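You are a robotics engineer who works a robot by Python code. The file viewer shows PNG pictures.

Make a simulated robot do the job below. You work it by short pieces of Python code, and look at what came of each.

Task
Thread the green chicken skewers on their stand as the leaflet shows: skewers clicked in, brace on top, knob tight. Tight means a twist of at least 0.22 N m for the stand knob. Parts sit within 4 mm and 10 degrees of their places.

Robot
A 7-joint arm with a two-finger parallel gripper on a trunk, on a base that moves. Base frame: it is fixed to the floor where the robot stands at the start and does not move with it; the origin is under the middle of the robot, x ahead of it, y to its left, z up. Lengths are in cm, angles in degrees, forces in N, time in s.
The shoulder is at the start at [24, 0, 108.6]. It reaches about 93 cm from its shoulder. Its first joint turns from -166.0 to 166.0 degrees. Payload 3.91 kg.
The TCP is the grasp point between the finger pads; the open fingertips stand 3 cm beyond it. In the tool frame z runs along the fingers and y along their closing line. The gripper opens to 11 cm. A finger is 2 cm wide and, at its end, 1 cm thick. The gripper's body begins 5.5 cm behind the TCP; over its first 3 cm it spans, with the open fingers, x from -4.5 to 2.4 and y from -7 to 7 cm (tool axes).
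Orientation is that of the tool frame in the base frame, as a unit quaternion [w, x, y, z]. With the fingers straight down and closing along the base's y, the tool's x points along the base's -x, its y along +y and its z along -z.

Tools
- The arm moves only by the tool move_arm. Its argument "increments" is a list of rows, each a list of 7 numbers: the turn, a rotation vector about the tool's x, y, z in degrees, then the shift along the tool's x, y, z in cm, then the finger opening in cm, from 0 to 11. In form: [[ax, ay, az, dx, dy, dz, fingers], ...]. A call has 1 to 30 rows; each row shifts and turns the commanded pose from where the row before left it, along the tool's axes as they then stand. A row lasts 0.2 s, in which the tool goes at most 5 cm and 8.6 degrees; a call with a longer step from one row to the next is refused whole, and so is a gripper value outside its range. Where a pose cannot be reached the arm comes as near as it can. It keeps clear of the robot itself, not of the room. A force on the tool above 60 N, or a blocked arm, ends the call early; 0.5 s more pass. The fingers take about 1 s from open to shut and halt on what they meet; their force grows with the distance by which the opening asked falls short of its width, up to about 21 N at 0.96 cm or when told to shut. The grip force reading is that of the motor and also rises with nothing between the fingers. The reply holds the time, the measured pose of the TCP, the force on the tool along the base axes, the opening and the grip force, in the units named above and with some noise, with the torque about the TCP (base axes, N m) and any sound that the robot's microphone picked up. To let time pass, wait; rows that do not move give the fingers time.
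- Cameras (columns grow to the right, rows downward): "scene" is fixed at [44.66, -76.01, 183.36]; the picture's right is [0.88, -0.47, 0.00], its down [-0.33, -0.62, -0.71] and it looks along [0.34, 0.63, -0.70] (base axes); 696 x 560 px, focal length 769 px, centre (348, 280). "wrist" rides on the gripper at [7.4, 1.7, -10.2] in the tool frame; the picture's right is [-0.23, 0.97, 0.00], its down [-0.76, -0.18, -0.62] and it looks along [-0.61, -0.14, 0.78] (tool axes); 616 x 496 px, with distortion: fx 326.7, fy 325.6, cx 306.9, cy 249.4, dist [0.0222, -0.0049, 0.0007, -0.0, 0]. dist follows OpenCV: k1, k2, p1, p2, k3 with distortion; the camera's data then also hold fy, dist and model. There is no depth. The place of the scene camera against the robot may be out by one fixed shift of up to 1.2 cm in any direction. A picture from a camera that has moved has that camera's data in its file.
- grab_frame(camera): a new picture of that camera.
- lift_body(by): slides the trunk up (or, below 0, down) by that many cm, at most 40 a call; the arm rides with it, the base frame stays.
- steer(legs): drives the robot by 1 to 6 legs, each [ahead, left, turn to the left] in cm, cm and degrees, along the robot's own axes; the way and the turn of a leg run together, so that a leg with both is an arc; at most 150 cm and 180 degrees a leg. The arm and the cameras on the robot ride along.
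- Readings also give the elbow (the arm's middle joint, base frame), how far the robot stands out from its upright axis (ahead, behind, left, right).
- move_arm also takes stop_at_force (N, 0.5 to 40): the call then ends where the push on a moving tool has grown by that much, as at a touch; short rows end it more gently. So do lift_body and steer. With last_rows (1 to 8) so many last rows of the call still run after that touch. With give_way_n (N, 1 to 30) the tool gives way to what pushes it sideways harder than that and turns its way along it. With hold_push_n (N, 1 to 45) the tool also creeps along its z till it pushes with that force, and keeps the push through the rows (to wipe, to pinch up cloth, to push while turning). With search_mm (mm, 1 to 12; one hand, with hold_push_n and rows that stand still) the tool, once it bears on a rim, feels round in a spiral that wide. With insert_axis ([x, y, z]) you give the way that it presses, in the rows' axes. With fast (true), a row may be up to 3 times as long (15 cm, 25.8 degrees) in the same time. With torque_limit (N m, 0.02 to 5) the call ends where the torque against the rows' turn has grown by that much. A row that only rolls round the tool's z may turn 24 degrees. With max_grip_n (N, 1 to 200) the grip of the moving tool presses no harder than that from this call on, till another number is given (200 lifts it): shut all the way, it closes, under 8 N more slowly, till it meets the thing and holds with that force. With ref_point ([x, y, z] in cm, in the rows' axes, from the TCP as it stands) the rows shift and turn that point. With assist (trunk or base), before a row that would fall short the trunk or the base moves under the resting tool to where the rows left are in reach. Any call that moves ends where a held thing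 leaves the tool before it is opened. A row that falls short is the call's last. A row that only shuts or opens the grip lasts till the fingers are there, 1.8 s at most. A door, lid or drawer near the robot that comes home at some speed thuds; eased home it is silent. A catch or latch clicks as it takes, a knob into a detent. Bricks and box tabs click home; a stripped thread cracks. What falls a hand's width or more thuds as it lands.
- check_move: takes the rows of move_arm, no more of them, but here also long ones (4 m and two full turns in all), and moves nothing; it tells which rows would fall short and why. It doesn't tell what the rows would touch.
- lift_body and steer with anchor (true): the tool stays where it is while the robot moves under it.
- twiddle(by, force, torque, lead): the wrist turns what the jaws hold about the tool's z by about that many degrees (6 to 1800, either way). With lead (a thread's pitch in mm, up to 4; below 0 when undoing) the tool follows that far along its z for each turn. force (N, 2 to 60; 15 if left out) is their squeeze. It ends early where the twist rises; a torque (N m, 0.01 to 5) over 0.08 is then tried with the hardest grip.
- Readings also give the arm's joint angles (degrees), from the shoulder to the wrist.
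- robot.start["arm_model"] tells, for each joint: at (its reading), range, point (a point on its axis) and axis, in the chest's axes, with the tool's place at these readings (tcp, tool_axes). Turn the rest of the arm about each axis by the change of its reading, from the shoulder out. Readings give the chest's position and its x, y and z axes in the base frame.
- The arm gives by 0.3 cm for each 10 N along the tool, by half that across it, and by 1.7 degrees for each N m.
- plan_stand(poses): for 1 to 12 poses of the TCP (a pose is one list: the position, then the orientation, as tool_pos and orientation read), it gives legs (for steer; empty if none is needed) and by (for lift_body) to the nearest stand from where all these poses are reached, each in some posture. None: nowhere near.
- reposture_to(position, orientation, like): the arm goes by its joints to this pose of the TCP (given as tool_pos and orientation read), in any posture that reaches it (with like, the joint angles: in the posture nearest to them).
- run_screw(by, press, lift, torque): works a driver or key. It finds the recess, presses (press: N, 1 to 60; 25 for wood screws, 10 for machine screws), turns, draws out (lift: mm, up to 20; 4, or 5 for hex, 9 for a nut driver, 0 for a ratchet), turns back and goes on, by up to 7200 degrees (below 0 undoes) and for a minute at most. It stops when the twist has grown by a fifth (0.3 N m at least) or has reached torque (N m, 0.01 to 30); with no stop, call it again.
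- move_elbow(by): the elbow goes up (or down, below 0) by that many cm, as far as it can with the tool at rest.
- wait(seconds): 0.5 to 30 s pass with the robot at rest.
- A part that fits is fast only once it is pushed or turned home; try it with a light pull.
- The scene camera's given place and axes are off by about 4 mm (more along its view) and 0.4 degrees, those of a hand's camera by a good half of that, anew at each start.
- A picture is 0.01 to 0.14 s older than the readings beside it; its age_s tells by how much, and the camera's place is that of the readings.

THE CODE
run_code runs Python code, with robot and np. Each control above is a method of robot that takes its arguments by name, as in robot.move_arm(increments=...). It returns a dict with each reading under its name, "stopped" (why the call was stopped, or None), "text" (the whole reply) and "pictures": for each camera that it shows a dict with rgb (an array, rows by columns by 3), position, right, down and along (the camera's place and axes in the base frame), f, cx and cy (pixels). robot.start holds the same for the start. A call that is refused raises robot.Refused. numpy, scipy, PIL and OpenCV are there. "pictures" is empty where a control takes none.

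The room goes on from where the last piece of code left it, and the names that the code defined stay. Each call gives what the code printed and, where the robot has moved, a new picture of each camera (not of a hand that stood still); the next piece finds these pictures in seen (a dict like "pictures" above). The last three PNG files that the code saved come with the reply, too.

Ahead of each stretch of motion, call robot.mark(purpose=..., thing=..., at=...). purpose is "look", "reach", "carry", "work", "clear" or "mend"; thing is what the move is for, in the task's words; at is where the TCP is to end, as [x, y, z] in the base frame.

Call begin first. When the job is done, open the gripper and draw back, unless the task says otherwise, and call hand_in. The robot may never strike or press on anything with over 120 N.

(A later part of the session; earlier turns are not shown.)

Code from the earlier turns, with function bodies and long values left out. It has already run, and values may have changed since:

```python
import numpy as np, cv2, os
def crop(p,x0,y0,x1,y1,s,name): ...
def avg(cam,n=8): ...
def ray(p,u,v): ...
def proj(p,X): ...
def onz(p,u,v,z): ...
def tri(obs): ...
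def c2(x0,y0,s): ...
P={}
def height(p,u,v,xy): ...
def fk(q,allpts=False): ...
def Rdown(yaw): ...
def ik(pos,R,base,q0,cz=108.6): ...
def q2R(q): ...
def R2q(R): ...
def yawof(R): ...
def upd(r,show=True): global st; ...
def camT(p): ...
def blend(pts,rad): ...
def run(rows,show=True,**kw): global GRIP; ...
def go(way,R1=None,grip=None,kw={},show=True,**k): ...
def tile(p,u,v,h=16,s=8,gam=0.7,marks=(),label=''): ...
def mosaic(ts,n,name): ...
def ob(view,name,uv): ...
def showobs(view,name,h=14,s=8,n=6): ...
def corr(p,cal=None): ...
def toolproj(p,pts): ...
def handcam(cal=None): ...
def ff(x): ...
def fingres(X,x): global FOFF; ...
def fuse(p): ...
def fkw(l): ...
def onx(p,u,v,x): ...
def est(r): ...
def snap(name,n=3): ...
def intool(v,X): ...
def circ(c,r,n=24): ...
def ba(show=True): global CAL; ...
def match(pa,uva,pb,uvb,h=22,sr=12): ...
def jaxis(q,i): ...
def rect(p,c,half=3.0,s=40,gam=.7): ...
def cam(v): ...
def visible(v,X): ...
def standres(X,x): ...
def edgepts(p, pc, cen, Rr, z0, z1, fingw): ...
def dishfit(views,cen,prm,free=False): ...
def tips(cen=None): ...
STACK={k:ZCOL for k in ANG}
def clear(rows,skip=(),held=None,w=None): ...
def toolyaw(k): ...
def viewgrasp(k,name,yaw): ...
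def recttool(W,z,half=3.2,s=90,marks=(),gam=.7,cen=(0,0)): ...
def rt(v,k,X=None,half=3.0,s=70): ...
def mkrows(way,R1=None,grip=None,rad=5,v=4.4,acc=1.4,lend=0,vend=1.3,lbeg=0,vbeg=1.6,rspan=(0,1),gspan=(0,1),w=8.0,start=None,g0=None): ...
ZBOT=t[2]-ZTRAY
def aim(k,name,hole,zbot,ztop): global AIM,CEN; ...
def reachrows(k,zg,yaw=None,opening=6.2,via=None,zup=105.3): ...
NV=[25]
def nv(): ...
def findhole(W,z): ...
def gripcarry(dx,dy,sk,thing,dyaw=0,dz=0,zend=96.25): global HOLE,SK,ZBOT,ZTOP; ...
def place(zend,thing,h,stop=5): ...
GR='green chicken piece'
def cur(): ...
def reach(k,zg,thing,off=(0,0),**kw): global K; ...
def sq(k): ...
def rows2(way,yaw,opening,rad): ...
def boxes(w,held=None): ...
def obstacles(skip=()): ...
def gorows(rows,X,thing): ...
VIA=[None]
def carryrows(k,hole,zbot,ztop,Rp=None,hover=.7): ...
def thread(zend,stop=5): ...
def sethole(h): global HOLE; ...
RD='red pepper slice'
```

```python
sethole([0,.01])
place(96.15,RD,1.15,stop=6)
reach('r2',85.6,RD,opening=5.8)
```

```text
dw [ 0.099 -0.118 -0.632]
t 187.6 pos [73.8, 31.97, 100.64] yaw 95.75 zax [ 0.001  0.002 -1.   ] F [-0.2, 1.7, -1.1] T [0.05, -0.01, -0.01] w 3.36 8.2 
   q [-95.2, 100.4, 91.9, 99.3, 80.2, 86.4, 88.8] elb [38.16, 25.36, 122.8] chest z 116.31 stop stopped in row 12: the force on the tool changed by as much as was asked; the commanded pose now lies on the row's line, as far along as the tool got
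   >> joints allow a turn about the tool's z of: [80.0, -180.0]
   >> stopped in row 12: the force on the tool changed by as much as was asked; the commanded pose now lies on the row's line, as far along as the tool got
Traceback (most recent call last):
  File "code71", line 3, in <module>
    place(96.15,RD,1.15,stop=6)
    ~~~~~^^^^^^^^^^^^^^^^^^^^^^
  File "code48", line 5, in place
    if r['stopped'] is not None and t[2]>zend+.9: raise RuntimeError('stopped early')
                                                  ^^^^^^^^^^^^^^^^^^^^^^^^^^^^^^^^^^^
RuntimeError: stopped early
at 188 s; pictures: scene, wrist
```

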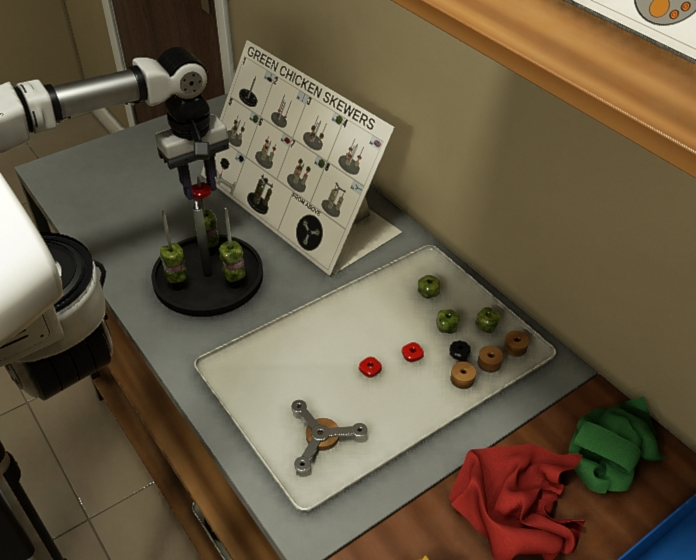

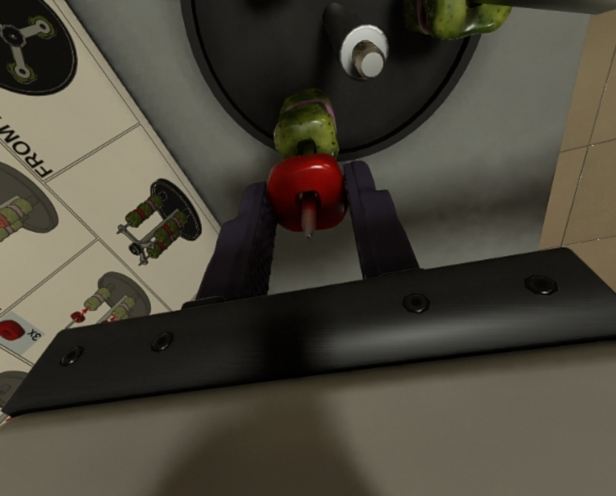

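```python
AIM['dw']=np.array([-.02,.13,0])
place(96.15,RD,1.15,stop=6)
reach('r2',85.6,RD,opening=5.8)
```

```text
t 190.1 pos [73.74, 31.82, 96.04] yaw 95.75 zax [-0.001 -0.002 -1.   ] F [-0.1, 0.4, 0.0] T [0.02, -0.01, 0.02] w 3.36 7.8 
   q [-94.7, 97.3, 95.7, 99.5, 83.7, 83.2, 88.4] elb [38.42, 25.47, 120.44] chest z 116.31 stop None
   >> joints allow a turn about the tool's z of: [80.0, -260.0]
t 190.9 pos [73.75, 31.82, 96.05] yaw 95.75 zax [-0.001 -0.002 -1.   ] F [0.1, 0.1, -0.1] T [-0.02, 0.0, -0.02] w 4.47 0.0 
   q [-94.7, 97.3, 95.7, 99.5, 83.7, 83.2, 88.4] elb [38.42, 25.47, 120.44] chest z 116.31 stop None
   >> mean force: [-0.18, -0.15, 0.06]
   >> joints allow a turn about the tool's z of: [80.0, -260.0]
  est [73.791 31.863 96.081] z [-0.001 -0.001 -1.   ] fk-read [0.122 0.129 0.094]
20 [((1.09, 'body', 0), 'tipk3'), ((1.33, 'f', 7), 'k2'), ((2.08, 'f', 18), 'r3'), ((2.5, 'f', 6), 'post')] every row is in reach
t 195.3 pos [87.03, -6.71, 85.66] yaw 110.04 zax [ 0.004 -0.001 -1.   ] F [-0.6, -0.2, 0.5] T [0.01, -0.01, -0.03] w 5.8 0.1 
   q [-50.1, 95.4, 109.2, 114.0, 93.1, 70.1, 14.7] elb [64.63, 18.9, 118.34] chest z 116.31 stop None
   >> joints allow a turn about the tool's z of: [150.0, -190.0]
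  est [87.019 -6.713 85.674] z [ 0.005 -0.001 -1.   ] fk-read [-0.032 -0.01   0.042]
hole [-0.012 -0.013] 0.6059342
at 195 s; pictures: scene, wrist, p.png, a.png
```

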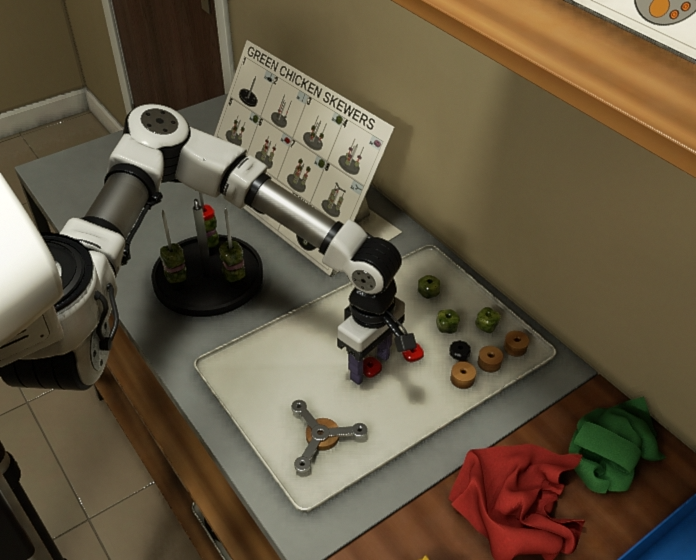

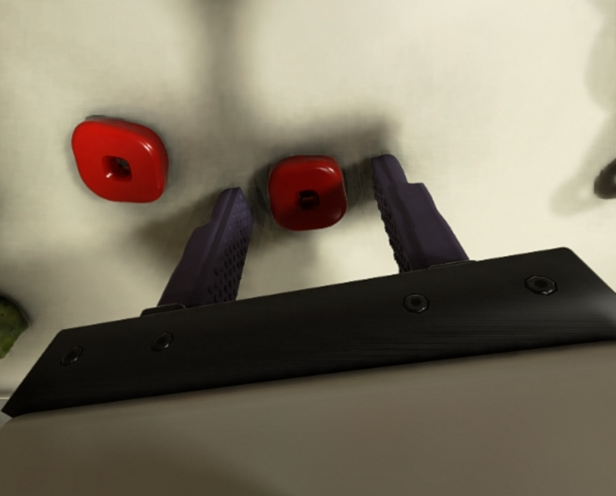

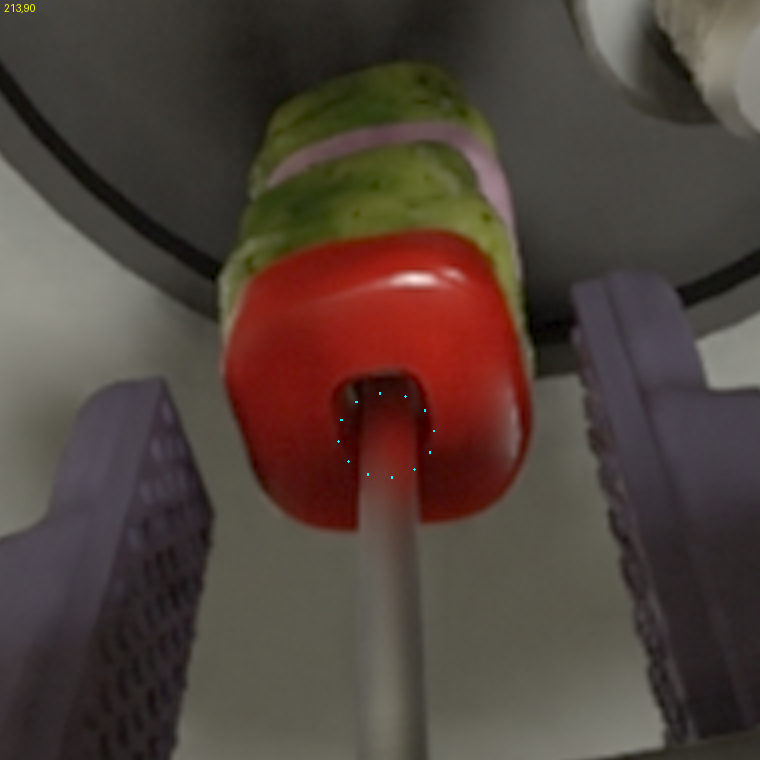

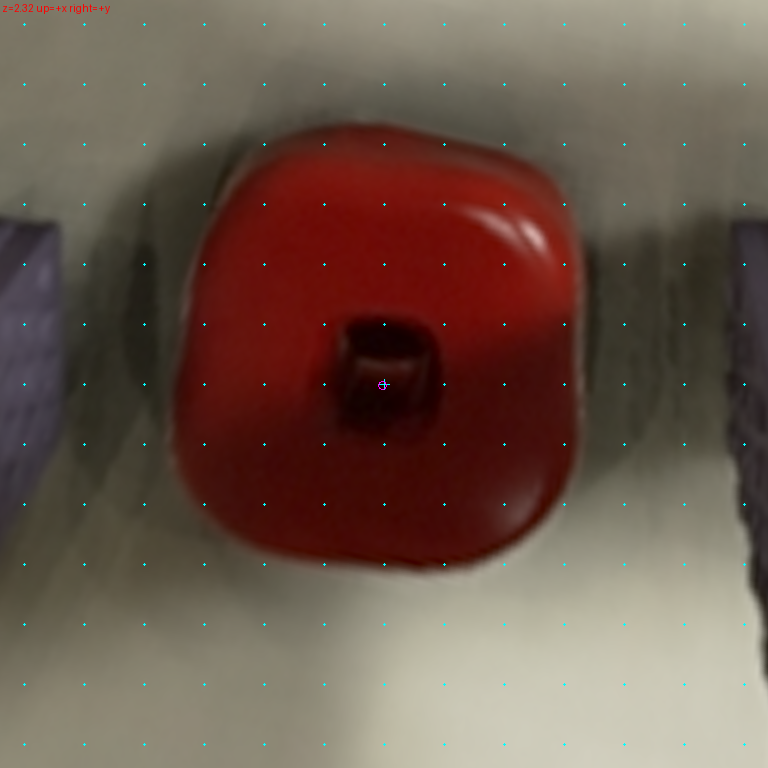

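```python
gripcarry(0,-.02,'k1',RD,dyaw=4,dz=.08,zend=96.1)
```

```text
t 197.2 pos [86.95, -6.72, 85.62] yaw 105.69 zax [ 0.004 -0.001 -1.   ] F [1.0, 0.1, -0.7] T [0.03, -0.02, -0.01] w 3.37 7.7 
   q [-50.0, 95.4, 109.3, 113.9, 93.1, 69.9, 18.9] elb [64.77, 19.22, 118.56] chest z 116.31 stop None
   >> joints allow a turn about the tool's z of: [150.0, -190.0]
  est [86.986 -6.737 85.628] z [ 0.005 -0.001 -1.   ] fk-read [ 0.108 -0.051  0.024]
hole [-0.037  0.037] 0.6512685 ztop 2.2787917082129923 zbot 3.5080157738306497
15 [((2.07, 'f', 14), 'tipk1'), ((2.95, 'f', 11), 'k2'), ((3.2, 'f', 0), 'r3'), ((3.26, 'f', 14), 'post')] every row is in reach
t 200.7 pos [65.36, 25.89, 105.15] yaw 95.84 zax [-0.006 -0.    -1.   ] F [-0.3, 0.2, -1.2] T [-0.06, 0.01, 0.02] w 3.37 8.2 
   q [-110.2, 103.0, 83.0, 117.8, 75.3, 90.2, 84.1] elb [29.1, 22.42, 125.06] chest z 116.31 stop None
   >> joints allow a turn about the tool's z of: [90.0, -70.0]
hole now [0.013 0.012] 0.51321286
  est [ 65.359  25.915 105.168] z [-0.005  0.    -1.   ] fk-read [-0.004  0.074  0.055]
dish [71.26  26.549] vs [71.305 26.505] err 0.020 n 44 tip in tool [-0.042  0.045  4.369] hole [-0.037  0.037] world correction [-0.012  0.004 -0.861]
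at 201 s; pictures: scene, wrist, g.png, a.png
```

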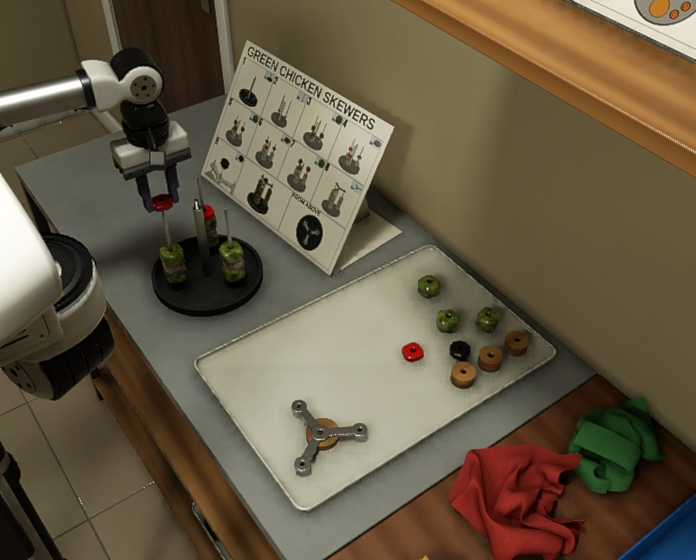

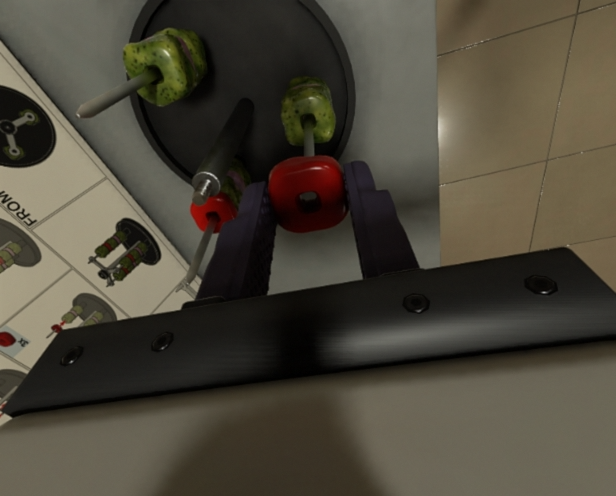

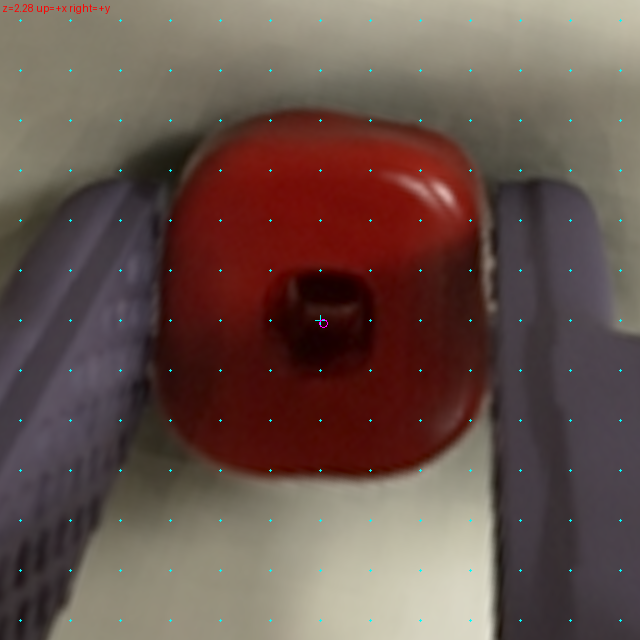

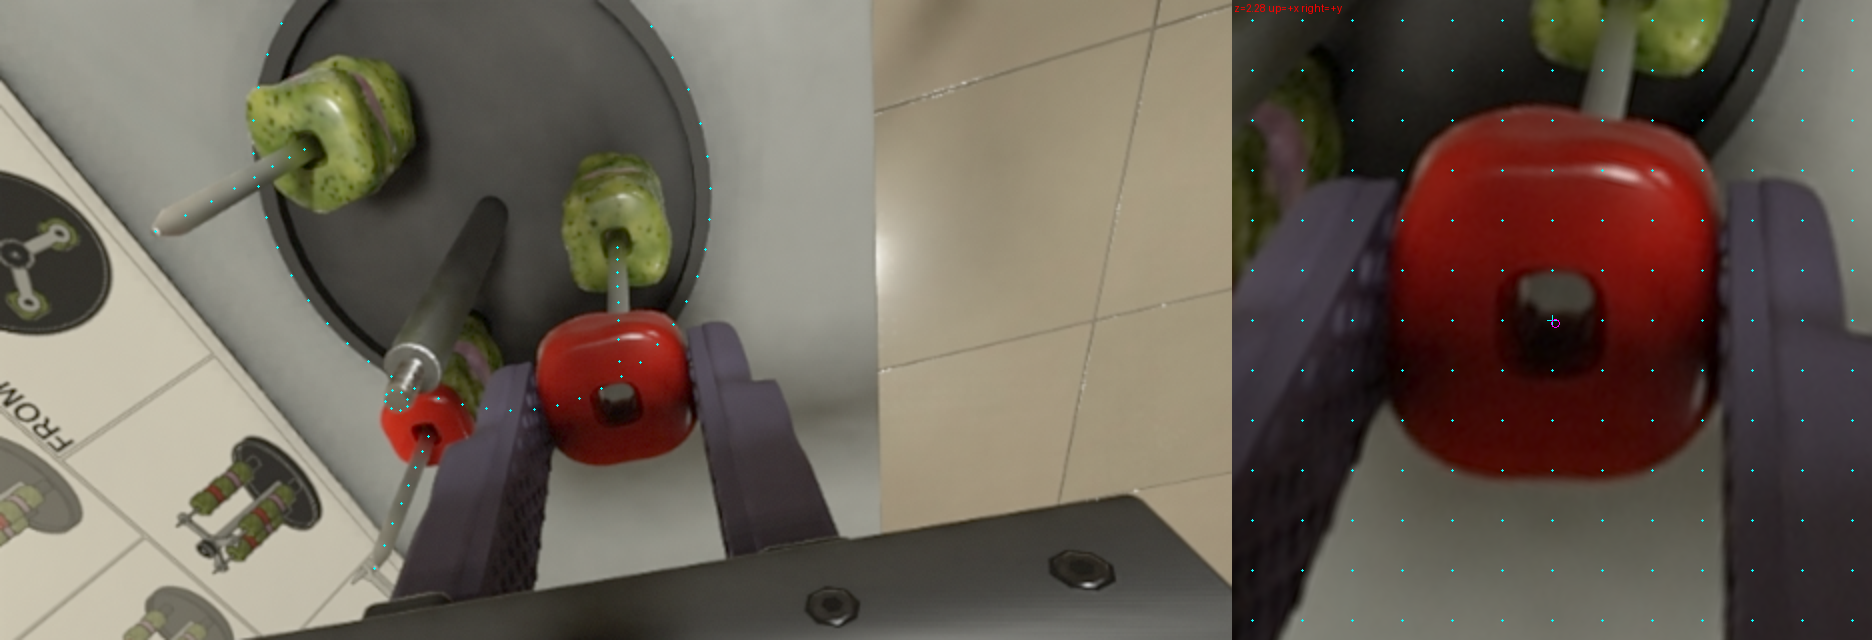

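```python
sethole([-.02,.01]); AIM['dw']=AIM['dw']+[0,.03,0]
place(96.15,RD,1.15,stop=6)
reach('r3',85.6,RD,opening=5.6)
```

```text
dw [-0.041  0.019 -0.861]
t 204.8 pos [65.44, 25.89, 96.0] yaw 95.68 zax [-0.006 -0.    -1.   ] F [-0.2, -0.4, -0.4] T [-0.02, -0.03, -0.01] w 3.37 7.5 
   q [-109.3, 97.0, 93.7, 119.9, 85.8, 83.5, 82.4] elb [29.53, 23.65, 120.35] chest z 116.31 stop None
   >> joints allow a turn about the tool's z of: [90.0, -250.0]
t 205.6 pos [65.45, 25.88, 96.01] yaw 95.68 zax [-0.006 -0.    -1.   ] F [0.8, -0.1, 0.1] T [-0.03, -0.03, 0.01] w 4.46 0.1 
   q [-109.3, 97.0, 93.7, 120.0, 85.8, 83.5, 82.4] elb [29.53, 23.65, 120.35] chest z 116.31 stop None
   >> mean force: [-0.17, -0.17, -0.05]
   >> joints allow a turn about the tool's z of: [90.0, -250.0]
  est [65.438 25.867 96.012] z [-0.004  0.    -1.   ] fk-read [-0.035 -0.039  0.007]
20 [((1.05, 'box', 0), 'tipk1'), ((1.39, 'f', 0), 'post'), ((1.49, 'f', 6), 'k2'), ((1.97, 'f', 19), 'knob')] every row is in reach
t 210.0 pos [94.96, -7.31, 85.69] yaw 90.08 zax [ 0. -0. -1.] F [-0.3, 0.1, 0.4] T [0.03, -0.02, 0.04] w 5.58 0.0 
   q [-41.6, 92.0, 106.5, 97.2, 90.0, 73.4, 43.0] elb [68.71, 15.62, 116.58] chest z 116.32 stop None
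   >> joints allow a turn about the tool's z of: [120.0, -210.0]
  est [94.931 -7.306 85.711] z [-0.001 -0.    -1.   ] fk-read [-0.086  0.012  0.062]
hole [-0.012 -0.062] 0.58890146
at 210 s; pictures: scene, wrist, p.png, a.png
```

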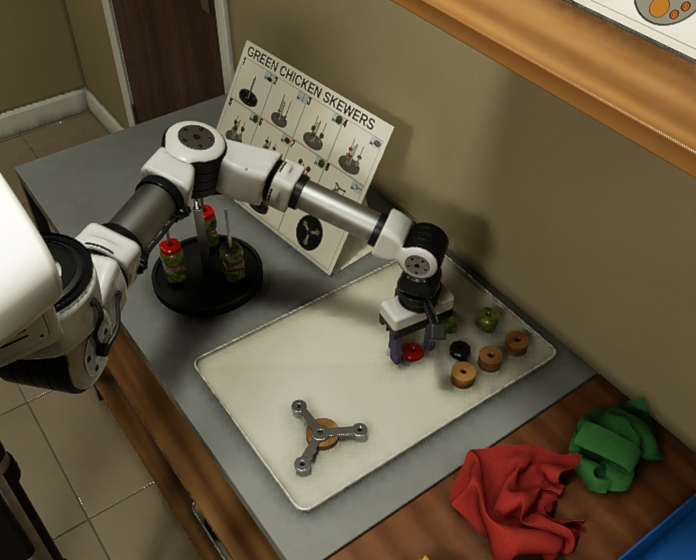

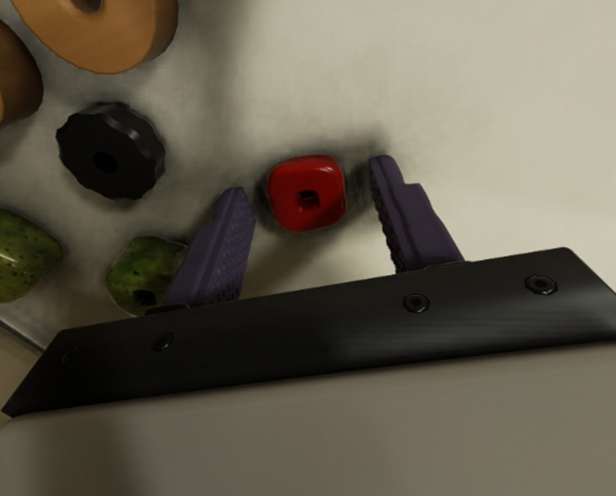

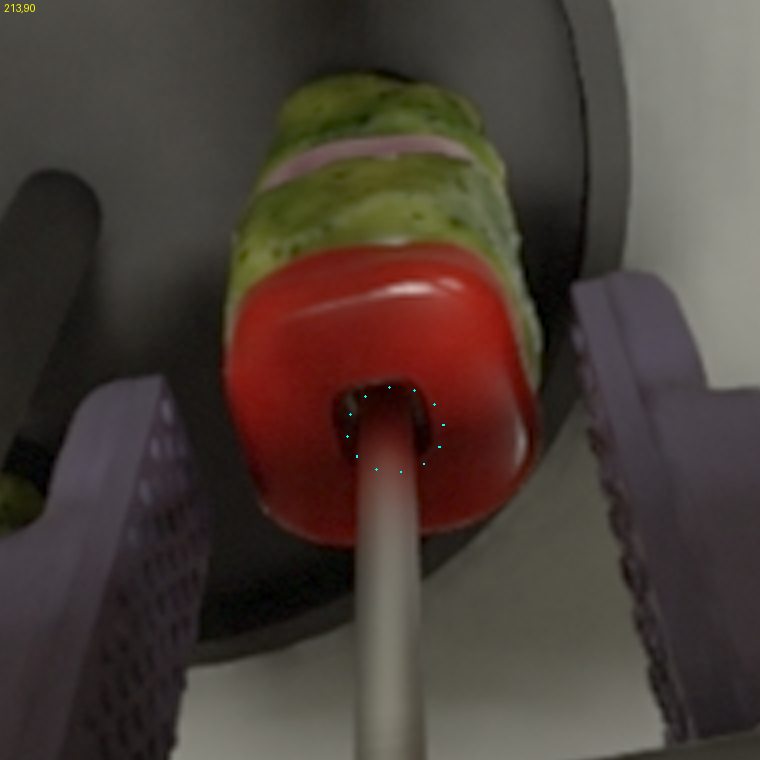

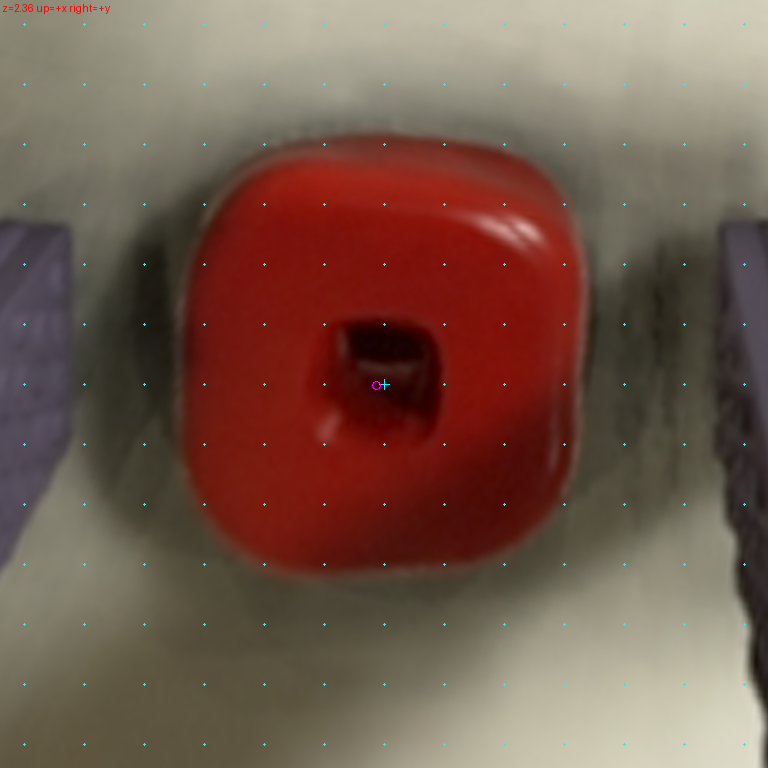

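```python
VK='w%d'%NV[0]
gripcarry(0,-.06,'k2',RD,dz=.1,zend=96.1)
```

```text
t 211.7 pos [94.92, -7.32, 85.65] yaw 90.08 zax [ 0. -0. -1.] F [0.3, 0.3, 0.6] T [-0.01, 0.01, -0.01] w 3.37 7.8 
   q [-41.6, 91.9, 106.7, 97.0, 90.1, 73.3, 43.1] elb [68.86, 15.4, 116.36] chest z 116.31 stop None
   >> joints allow a turn about the tool's z of: [120.0, -210.0]
  est [94.919 -7.266 85.617] z [-0.001  0.001 -1.   ] fk-read [-0.004  0.162 -0.1  ]
hole [0.013 0.012] 0.58658075 ztop 2.268048570935619 zbot 3.4968039340758423
14 [((2.08, 'f', 12), 'tipk2'), ((2.93, 'f', 0), 'knob'), ((3.17, 'f', 0), 'g7'), ((3.24, 'held', 13), 'post')] every row is in reach
t 214.9 pos [74.89, 21.51, 104.84] yaw 95.43 zax [ 0.001  0.004 -1.   ] F [-0.5, 0.3, -0.6] T [0.01, -0.02, 0.01] w 3.37 8.0 
   q [-94.5, 105.7, 86.5, 113.1, 74.4, 86.9, 74.0] elb [38.75, 24.81, 126.37] chest z 116.31 stop None
   >> joints allow a turn about the tool's z of: [100.0, -70.0]
hole now [0.013 0.012] 0.741632
  est [ 74.889  21.548 104.833] z [ 0.002  0.004 -1.   ] fk-read [-0.002  0.113 -0.021]
dish [71.317 26.526] vs [71.305 26.505] err 0.012 n 55 tip in tool [-0.098  0.069  4.033] hole [0.013 0.012] world correction [-0.066  0.106 -0.536]
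at 215 s; pictures: scene, wrist, g.png, a.png
```

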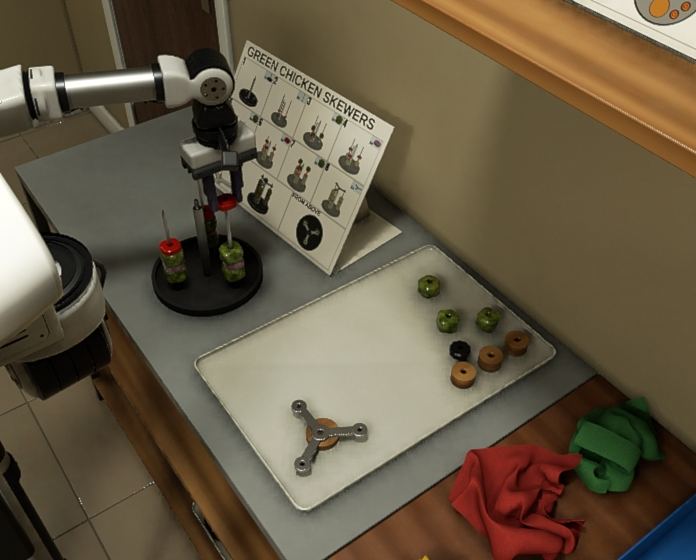

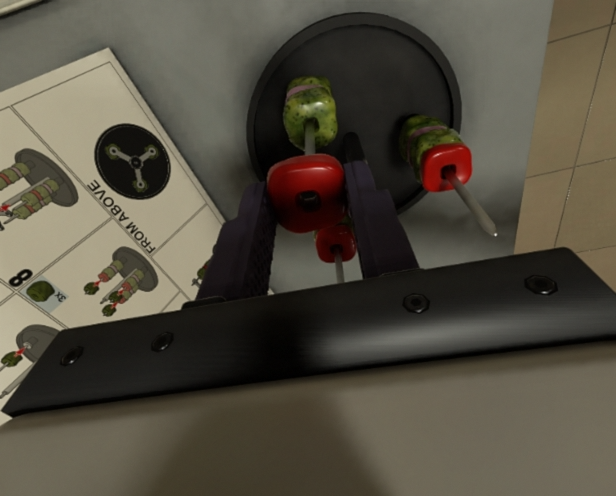

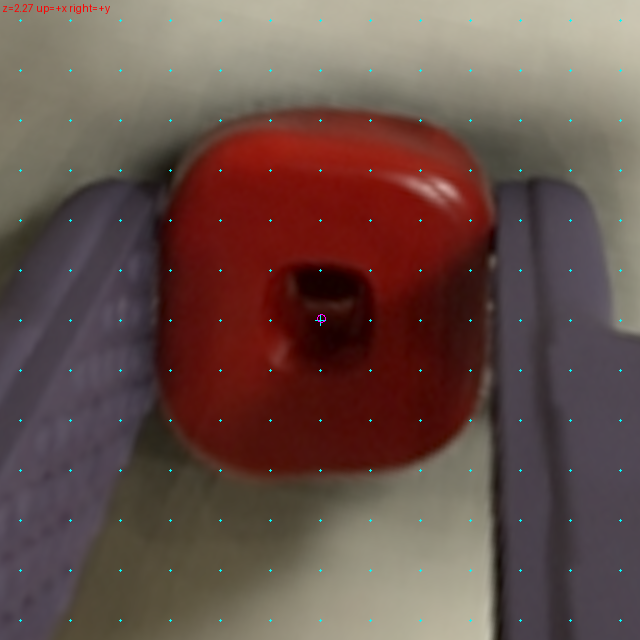

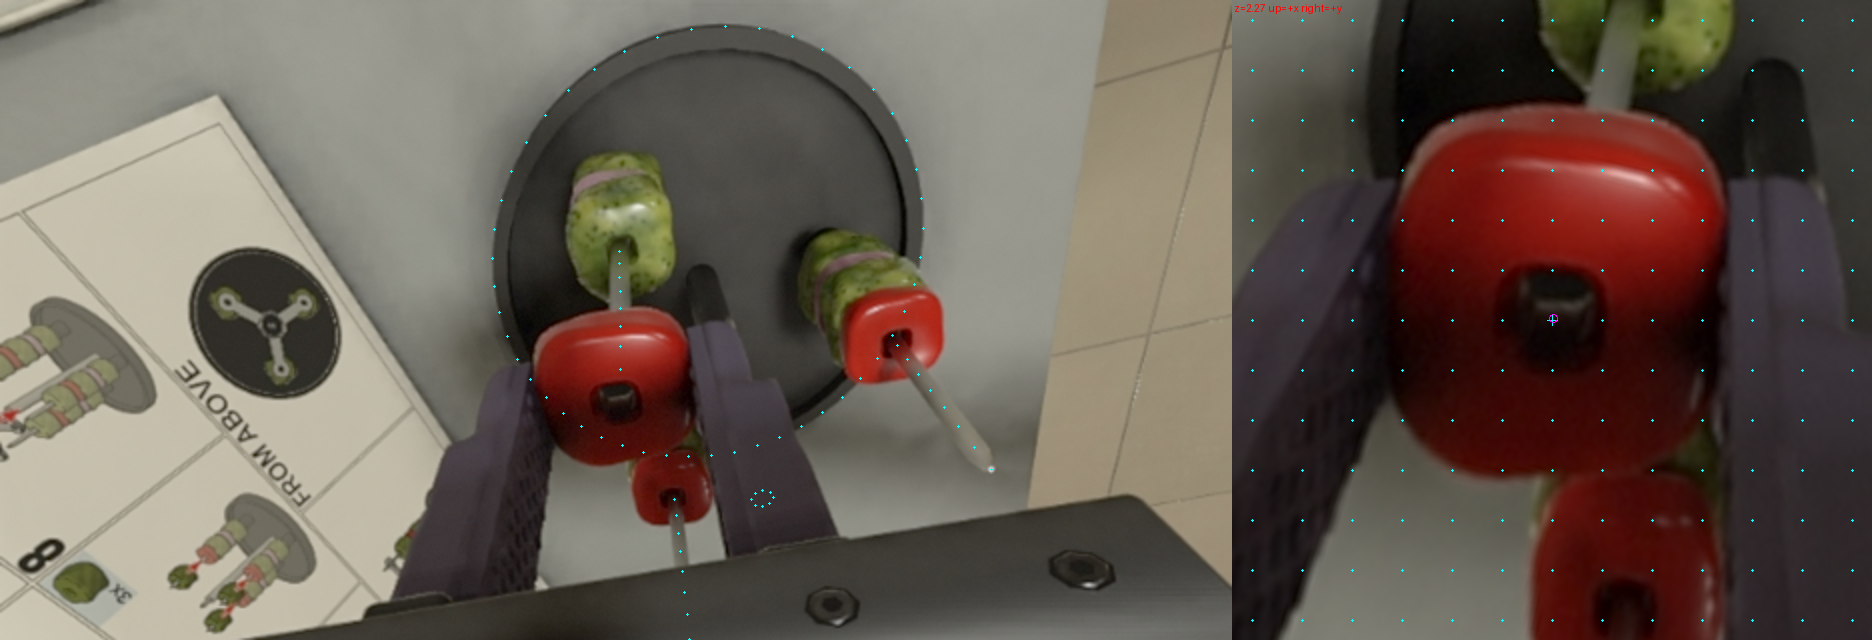

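```python
AIM['dw']=AIM['dw']+[0,.04,0]
place(96.15,RD,1.15,stop=6)
for k in STACK: STACK[k]=93.0
K='g6'; t,R=cur(); X=np.r_[P[K][:2],86.45]
way=[np.r_[t[:2],105.9],[80,17.5,105.3],X+[0,0,7],X]
gorows(rows2(way,98,6.2,[2,3,3]),X,GR)
```

```text
t 218.9 pos [74.85, 21.64, 96.21] yaw 95.59 zax [ 0.001  0.004 -1.   ] F [0.1, 0.9, -0.4] T [0.02, -0.05, -0.01] w 3.37 7.6 
   q [-93.4, 99.9, 95.7, 115.0, 83.6, 80.6, 72.1] elb [39.51, 25.53, 121.96] chest z 116.31 stop None
   >> joints allow a turn about the tool's z of: [100.0, -220.0]
t 219.7 pos [74.85, 21.62, 96.22] yaw 95.59 zax [ 0.001  0.004 -1.   ] F [-0.3, 1.5, -0.2] T [0.03, -0.04, 0.0] w 4.46 0.1 
   q [-93.4, 100.0, 95.7, 115.0, 83.5, 80.6, 72.1] elb [39.51, 25.53, 121.96] chest z 116.31 stop None
   >> mean force: [0.15, 0.36, -0.2]
   >> joints allow a turn about the tool's z of: [100.0, -220.0]
  est [74.848 21.622 96.236] z [ 0.002  0.004 -1.   ] fk-read [-0.005  0.005  0.049]
18 [((1.27, 'box', 0), 'tipk2'), ((2.01, 'box', 0), 'post'), ((4.19, 'body', 0), 'k1'), ((4.8, 'f', 17), 'g7')] every row is in reach
t 223.8 pos [105.29, 4.04, 86.33] yaw 98.19 zax [ 0.004 -0.001 -1.   ] F [0.2, -0.8, 0.4] T [0.0, 0.01, 0.02] w 6.23 0.0 
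   q [-36.3, 89.1, 104.2, 65.5, 85.0, 76.5, 61.3] elb [71.18, 13.0, 114.43] chest z 116.31 stop None
   >> joints allow a turn about the tool's z of: [110.0, -230.0]
  est [105.285   4.048  86.351] z [ 0.004  0.    -1.   ] fk-read [-0.015  0.025  0.063]
hole [-0.037 -0.163] 0.7901689
at 224 s; pictures: scene, wrist, p.png, a.png
```

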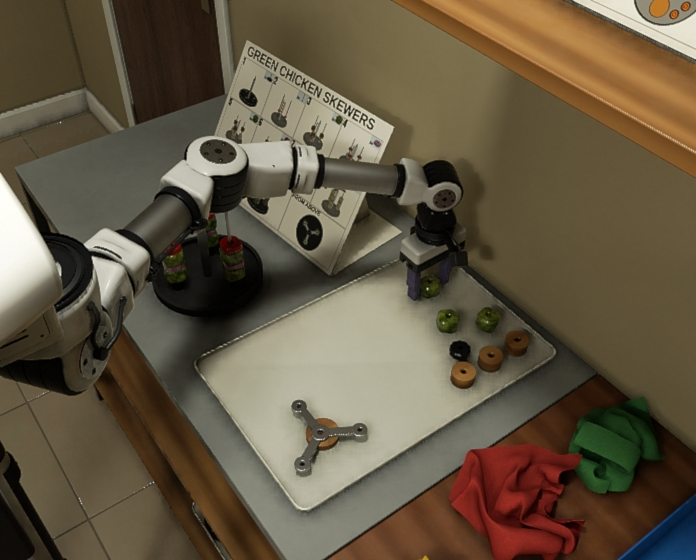

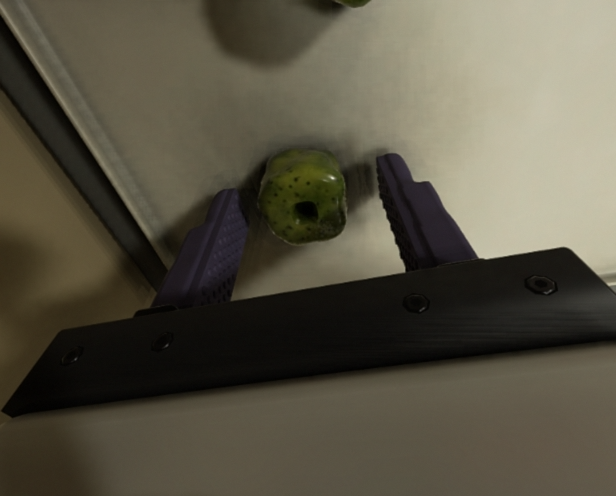

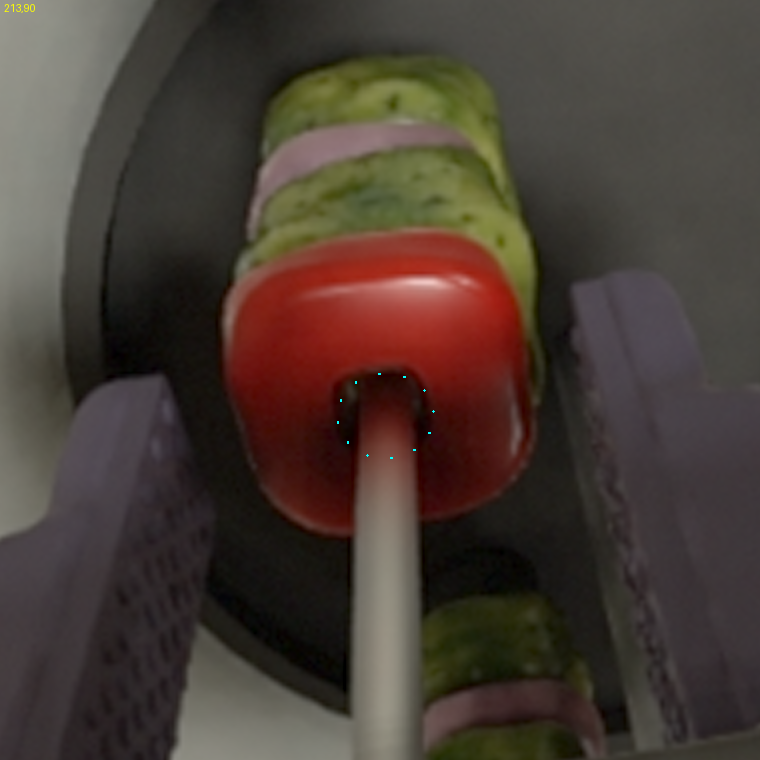

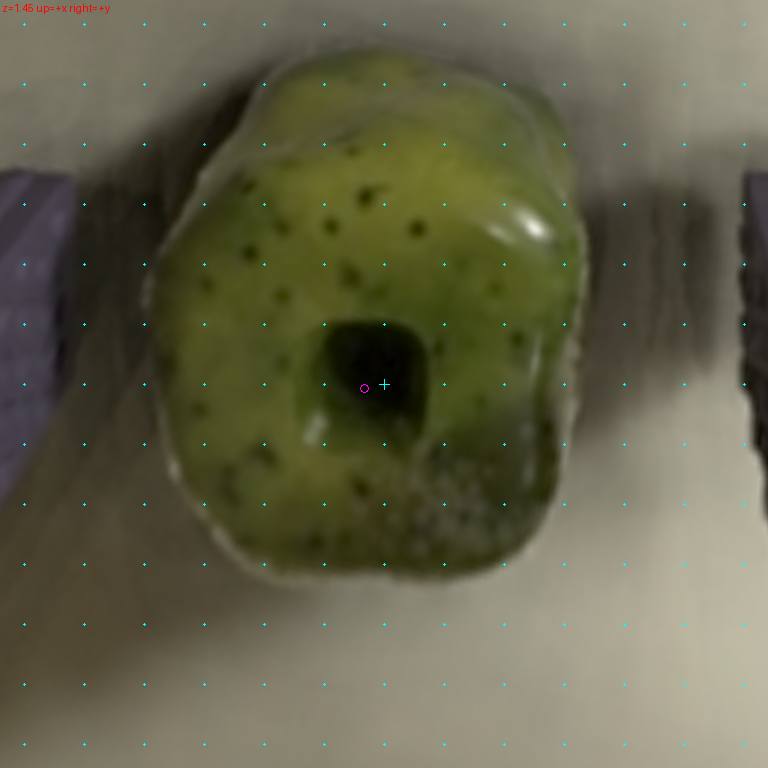

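```python
VIA[0]=[91,11.5,100.5]
gripcarry(-.02,-.17,'k3',GR,zend=97.3)
```

```text
t 225.8 pos [105.53, 4.05, 86.46] yaw 98.19 zax [ 0.004 -0.001 -1.   ] F [-0.5, -0.3, -0.7] T [0.01, -0.01, 0.0] w 3.56 8.2 
   q [-35.7, 89.0, 104.1, 64.4, 84.8, 76.6, 61.9] elb [71.07, 12.86, 114.88] chest z 116.31 stop None
   >> joints allow a turn about the tool's z of: [110.0, -230.0]
  est [105.558   4.041  86.451] z [ 0.005 -0.001 -1.   ] fk-read [ 0.084 -0.026 -0.027]
hole [-0.012 -0.013] 0.9187965 ztop 1.5462501701318985 zbot 4.331035399688048
15 [((2.63, 'f', 14), 'tipk3'), ((3.15, 'held', 13), 'post'), ((3.25, 'held', 11), 'k2'), ((4.43, 'held', 0), 'g7')] every row is in reach
t 229.3 pos [74.04, 32.13, 105.95] yaw 95.84 zax [-0.003 -0.    -1.   ] F [0.5, -0.1, -1.1] T [0.02, 0.02, 0.03] w 3.56 7.5 
   q [-94.8, 104.6, 88.1, 96.7, 75.2, 90.4, 90.3] elb [38.74, 24.91, 125.53] chest z 116.31 stop None
   >> joints allow a turn about the tool's z of: [80.0, -100.0]
hole now [-0.037 -0.038] 0.95436764
  est [ 74.005  32.115 105.953] z [-0.004 -0.001 -1.   ] fk-read [-0.106 -0.045  0.008]
dish [71.445 26.572] vs [71.305 26.505] err 0.011 n 47 tip in tool [0.062 0.078 5.153] hole [-0.012 -0.013] world correction [-0.086 -0.084 -0.822]
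at 229 s; pictures: scene, wrist, g.png, a.png
```

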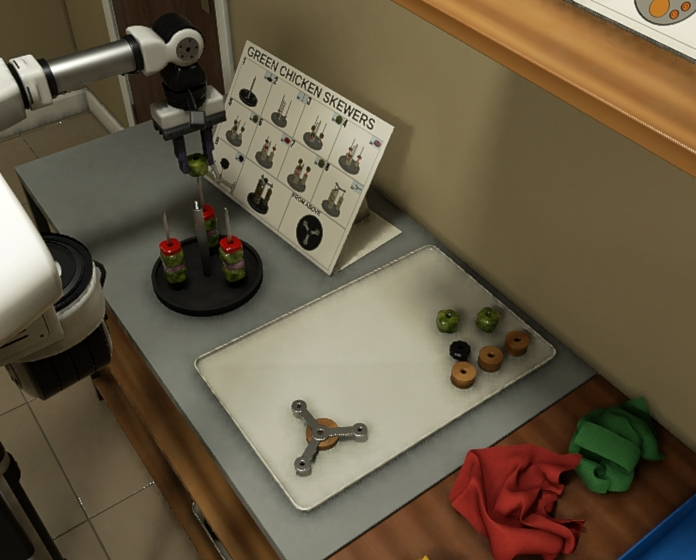

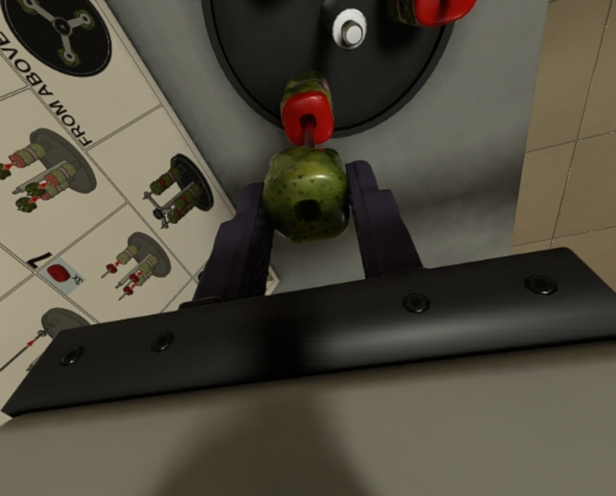

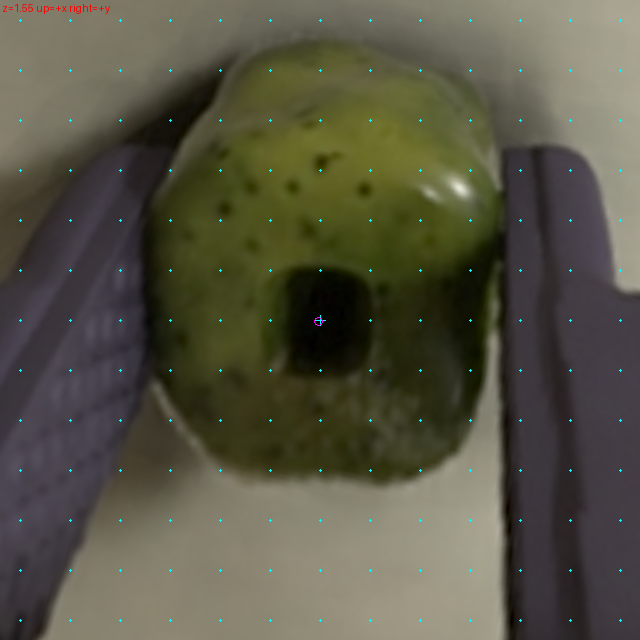

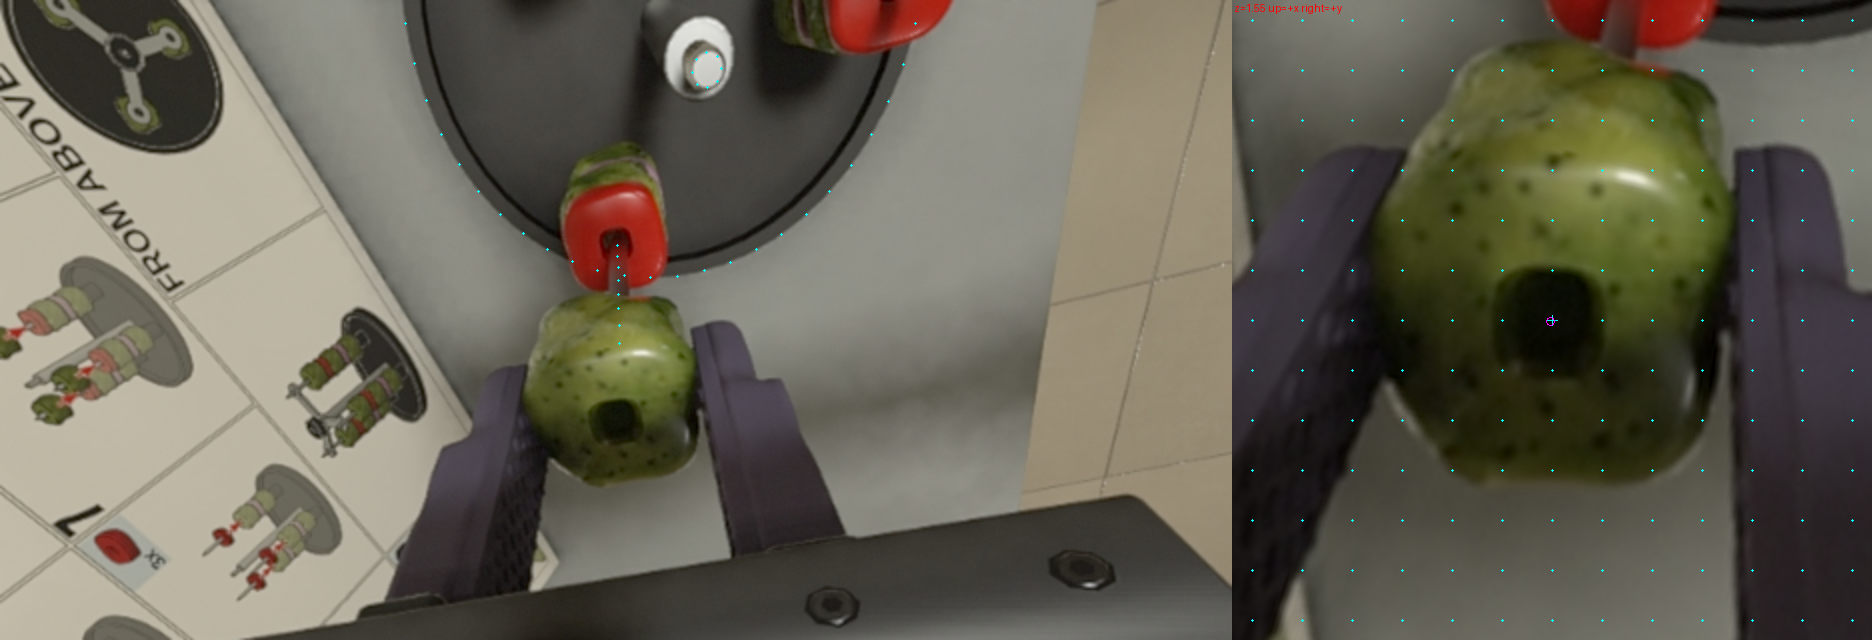

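```python
AIM['dw']=AIM['dw']+[0,.05,0]
place(93.0+ZBOT+.1,GR,2.85,stop=6)
K='g8'; t,R=cur(); X=np.r_[P[K][:2],86.45]
way=[np.r_[t[:2],105.9],[80,23.5,105.3],[93,7,100.5],X+[0,0,7],X]
gorows(rows2(way,106,5.7,[2,3,8,3]),X,GR)
```

```text
t 233.2 pos [73.79, 32.16, 97.3] yaw 95.84 zax [-0.003 -0.    -1.   ] F [0.0, 0.4, 2.1] T [0.02, 0.01, 0.01] w 3.56 8.1 
   q [-94.6, 98.6, 95.1, 99.0, 82.3, 83.9, 88.8] elb [38.35, 25.69, 121.15] chest z 116.32 stop None
   >> joints allow a turn about the tool's z of: [80.0, -240.0]
t 234.0 pos [73.84, 31.99, 97.25] yaw 95.84 zax [-0.003 -0.    -1.   ] F [0.8, 0.4, -0.9] T [0.01, -0.03, 0.01] w 4.53 0.2 
   q [-94.6, 98.5, 95.2, 99.1, 82.4, 83.8, 88.8] elb [38.35, 25.69, 121.15] chest z 116.31 stop None
   >> mean force: [-0.46, 0.43, 1.81]
   >> joints allow a turn about the tool's z of: [80.0, -240.0]
  est [73.845 32.021 97.242] z [-0.003 -0.    -1.   ] fk-read [ 0.016  0.094 -0.023]
22 [((1.31, 'f', 20), 'g7'), ((1.58, 'f', 6), 'k2'), ((1.99, 'body', 18), 'wall'), ((2.17, 'f', 1), 'tipk3')] every row is in reach
t 238.8 pos [109.8, -7.94, 86.62] yaw 105.85 zax [-0.001 -0.002 -1.   ] F [-0.3, 0.2, -0.3] T [-0.03, -0.03, -0.01] w 5.75 0.0 
   q [-19.5, 88.2, 103.8, 53.2, 83.0, 77.9, 49.4] elb [76.39, 3.88, 114.26] chest z 116.31 stop None
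   >> joints allow a turn about the tool's z of: [120.0, -220.0]
  est [109.832  -7.892  86.639] z [-0.001 -0.001 -1.   ] fk-read [0.097 0.143 0.057]
hole [-0.087 -0.163] 0.73290634
at 239 s; pictures: scene, wrist, p.png, a.png
```

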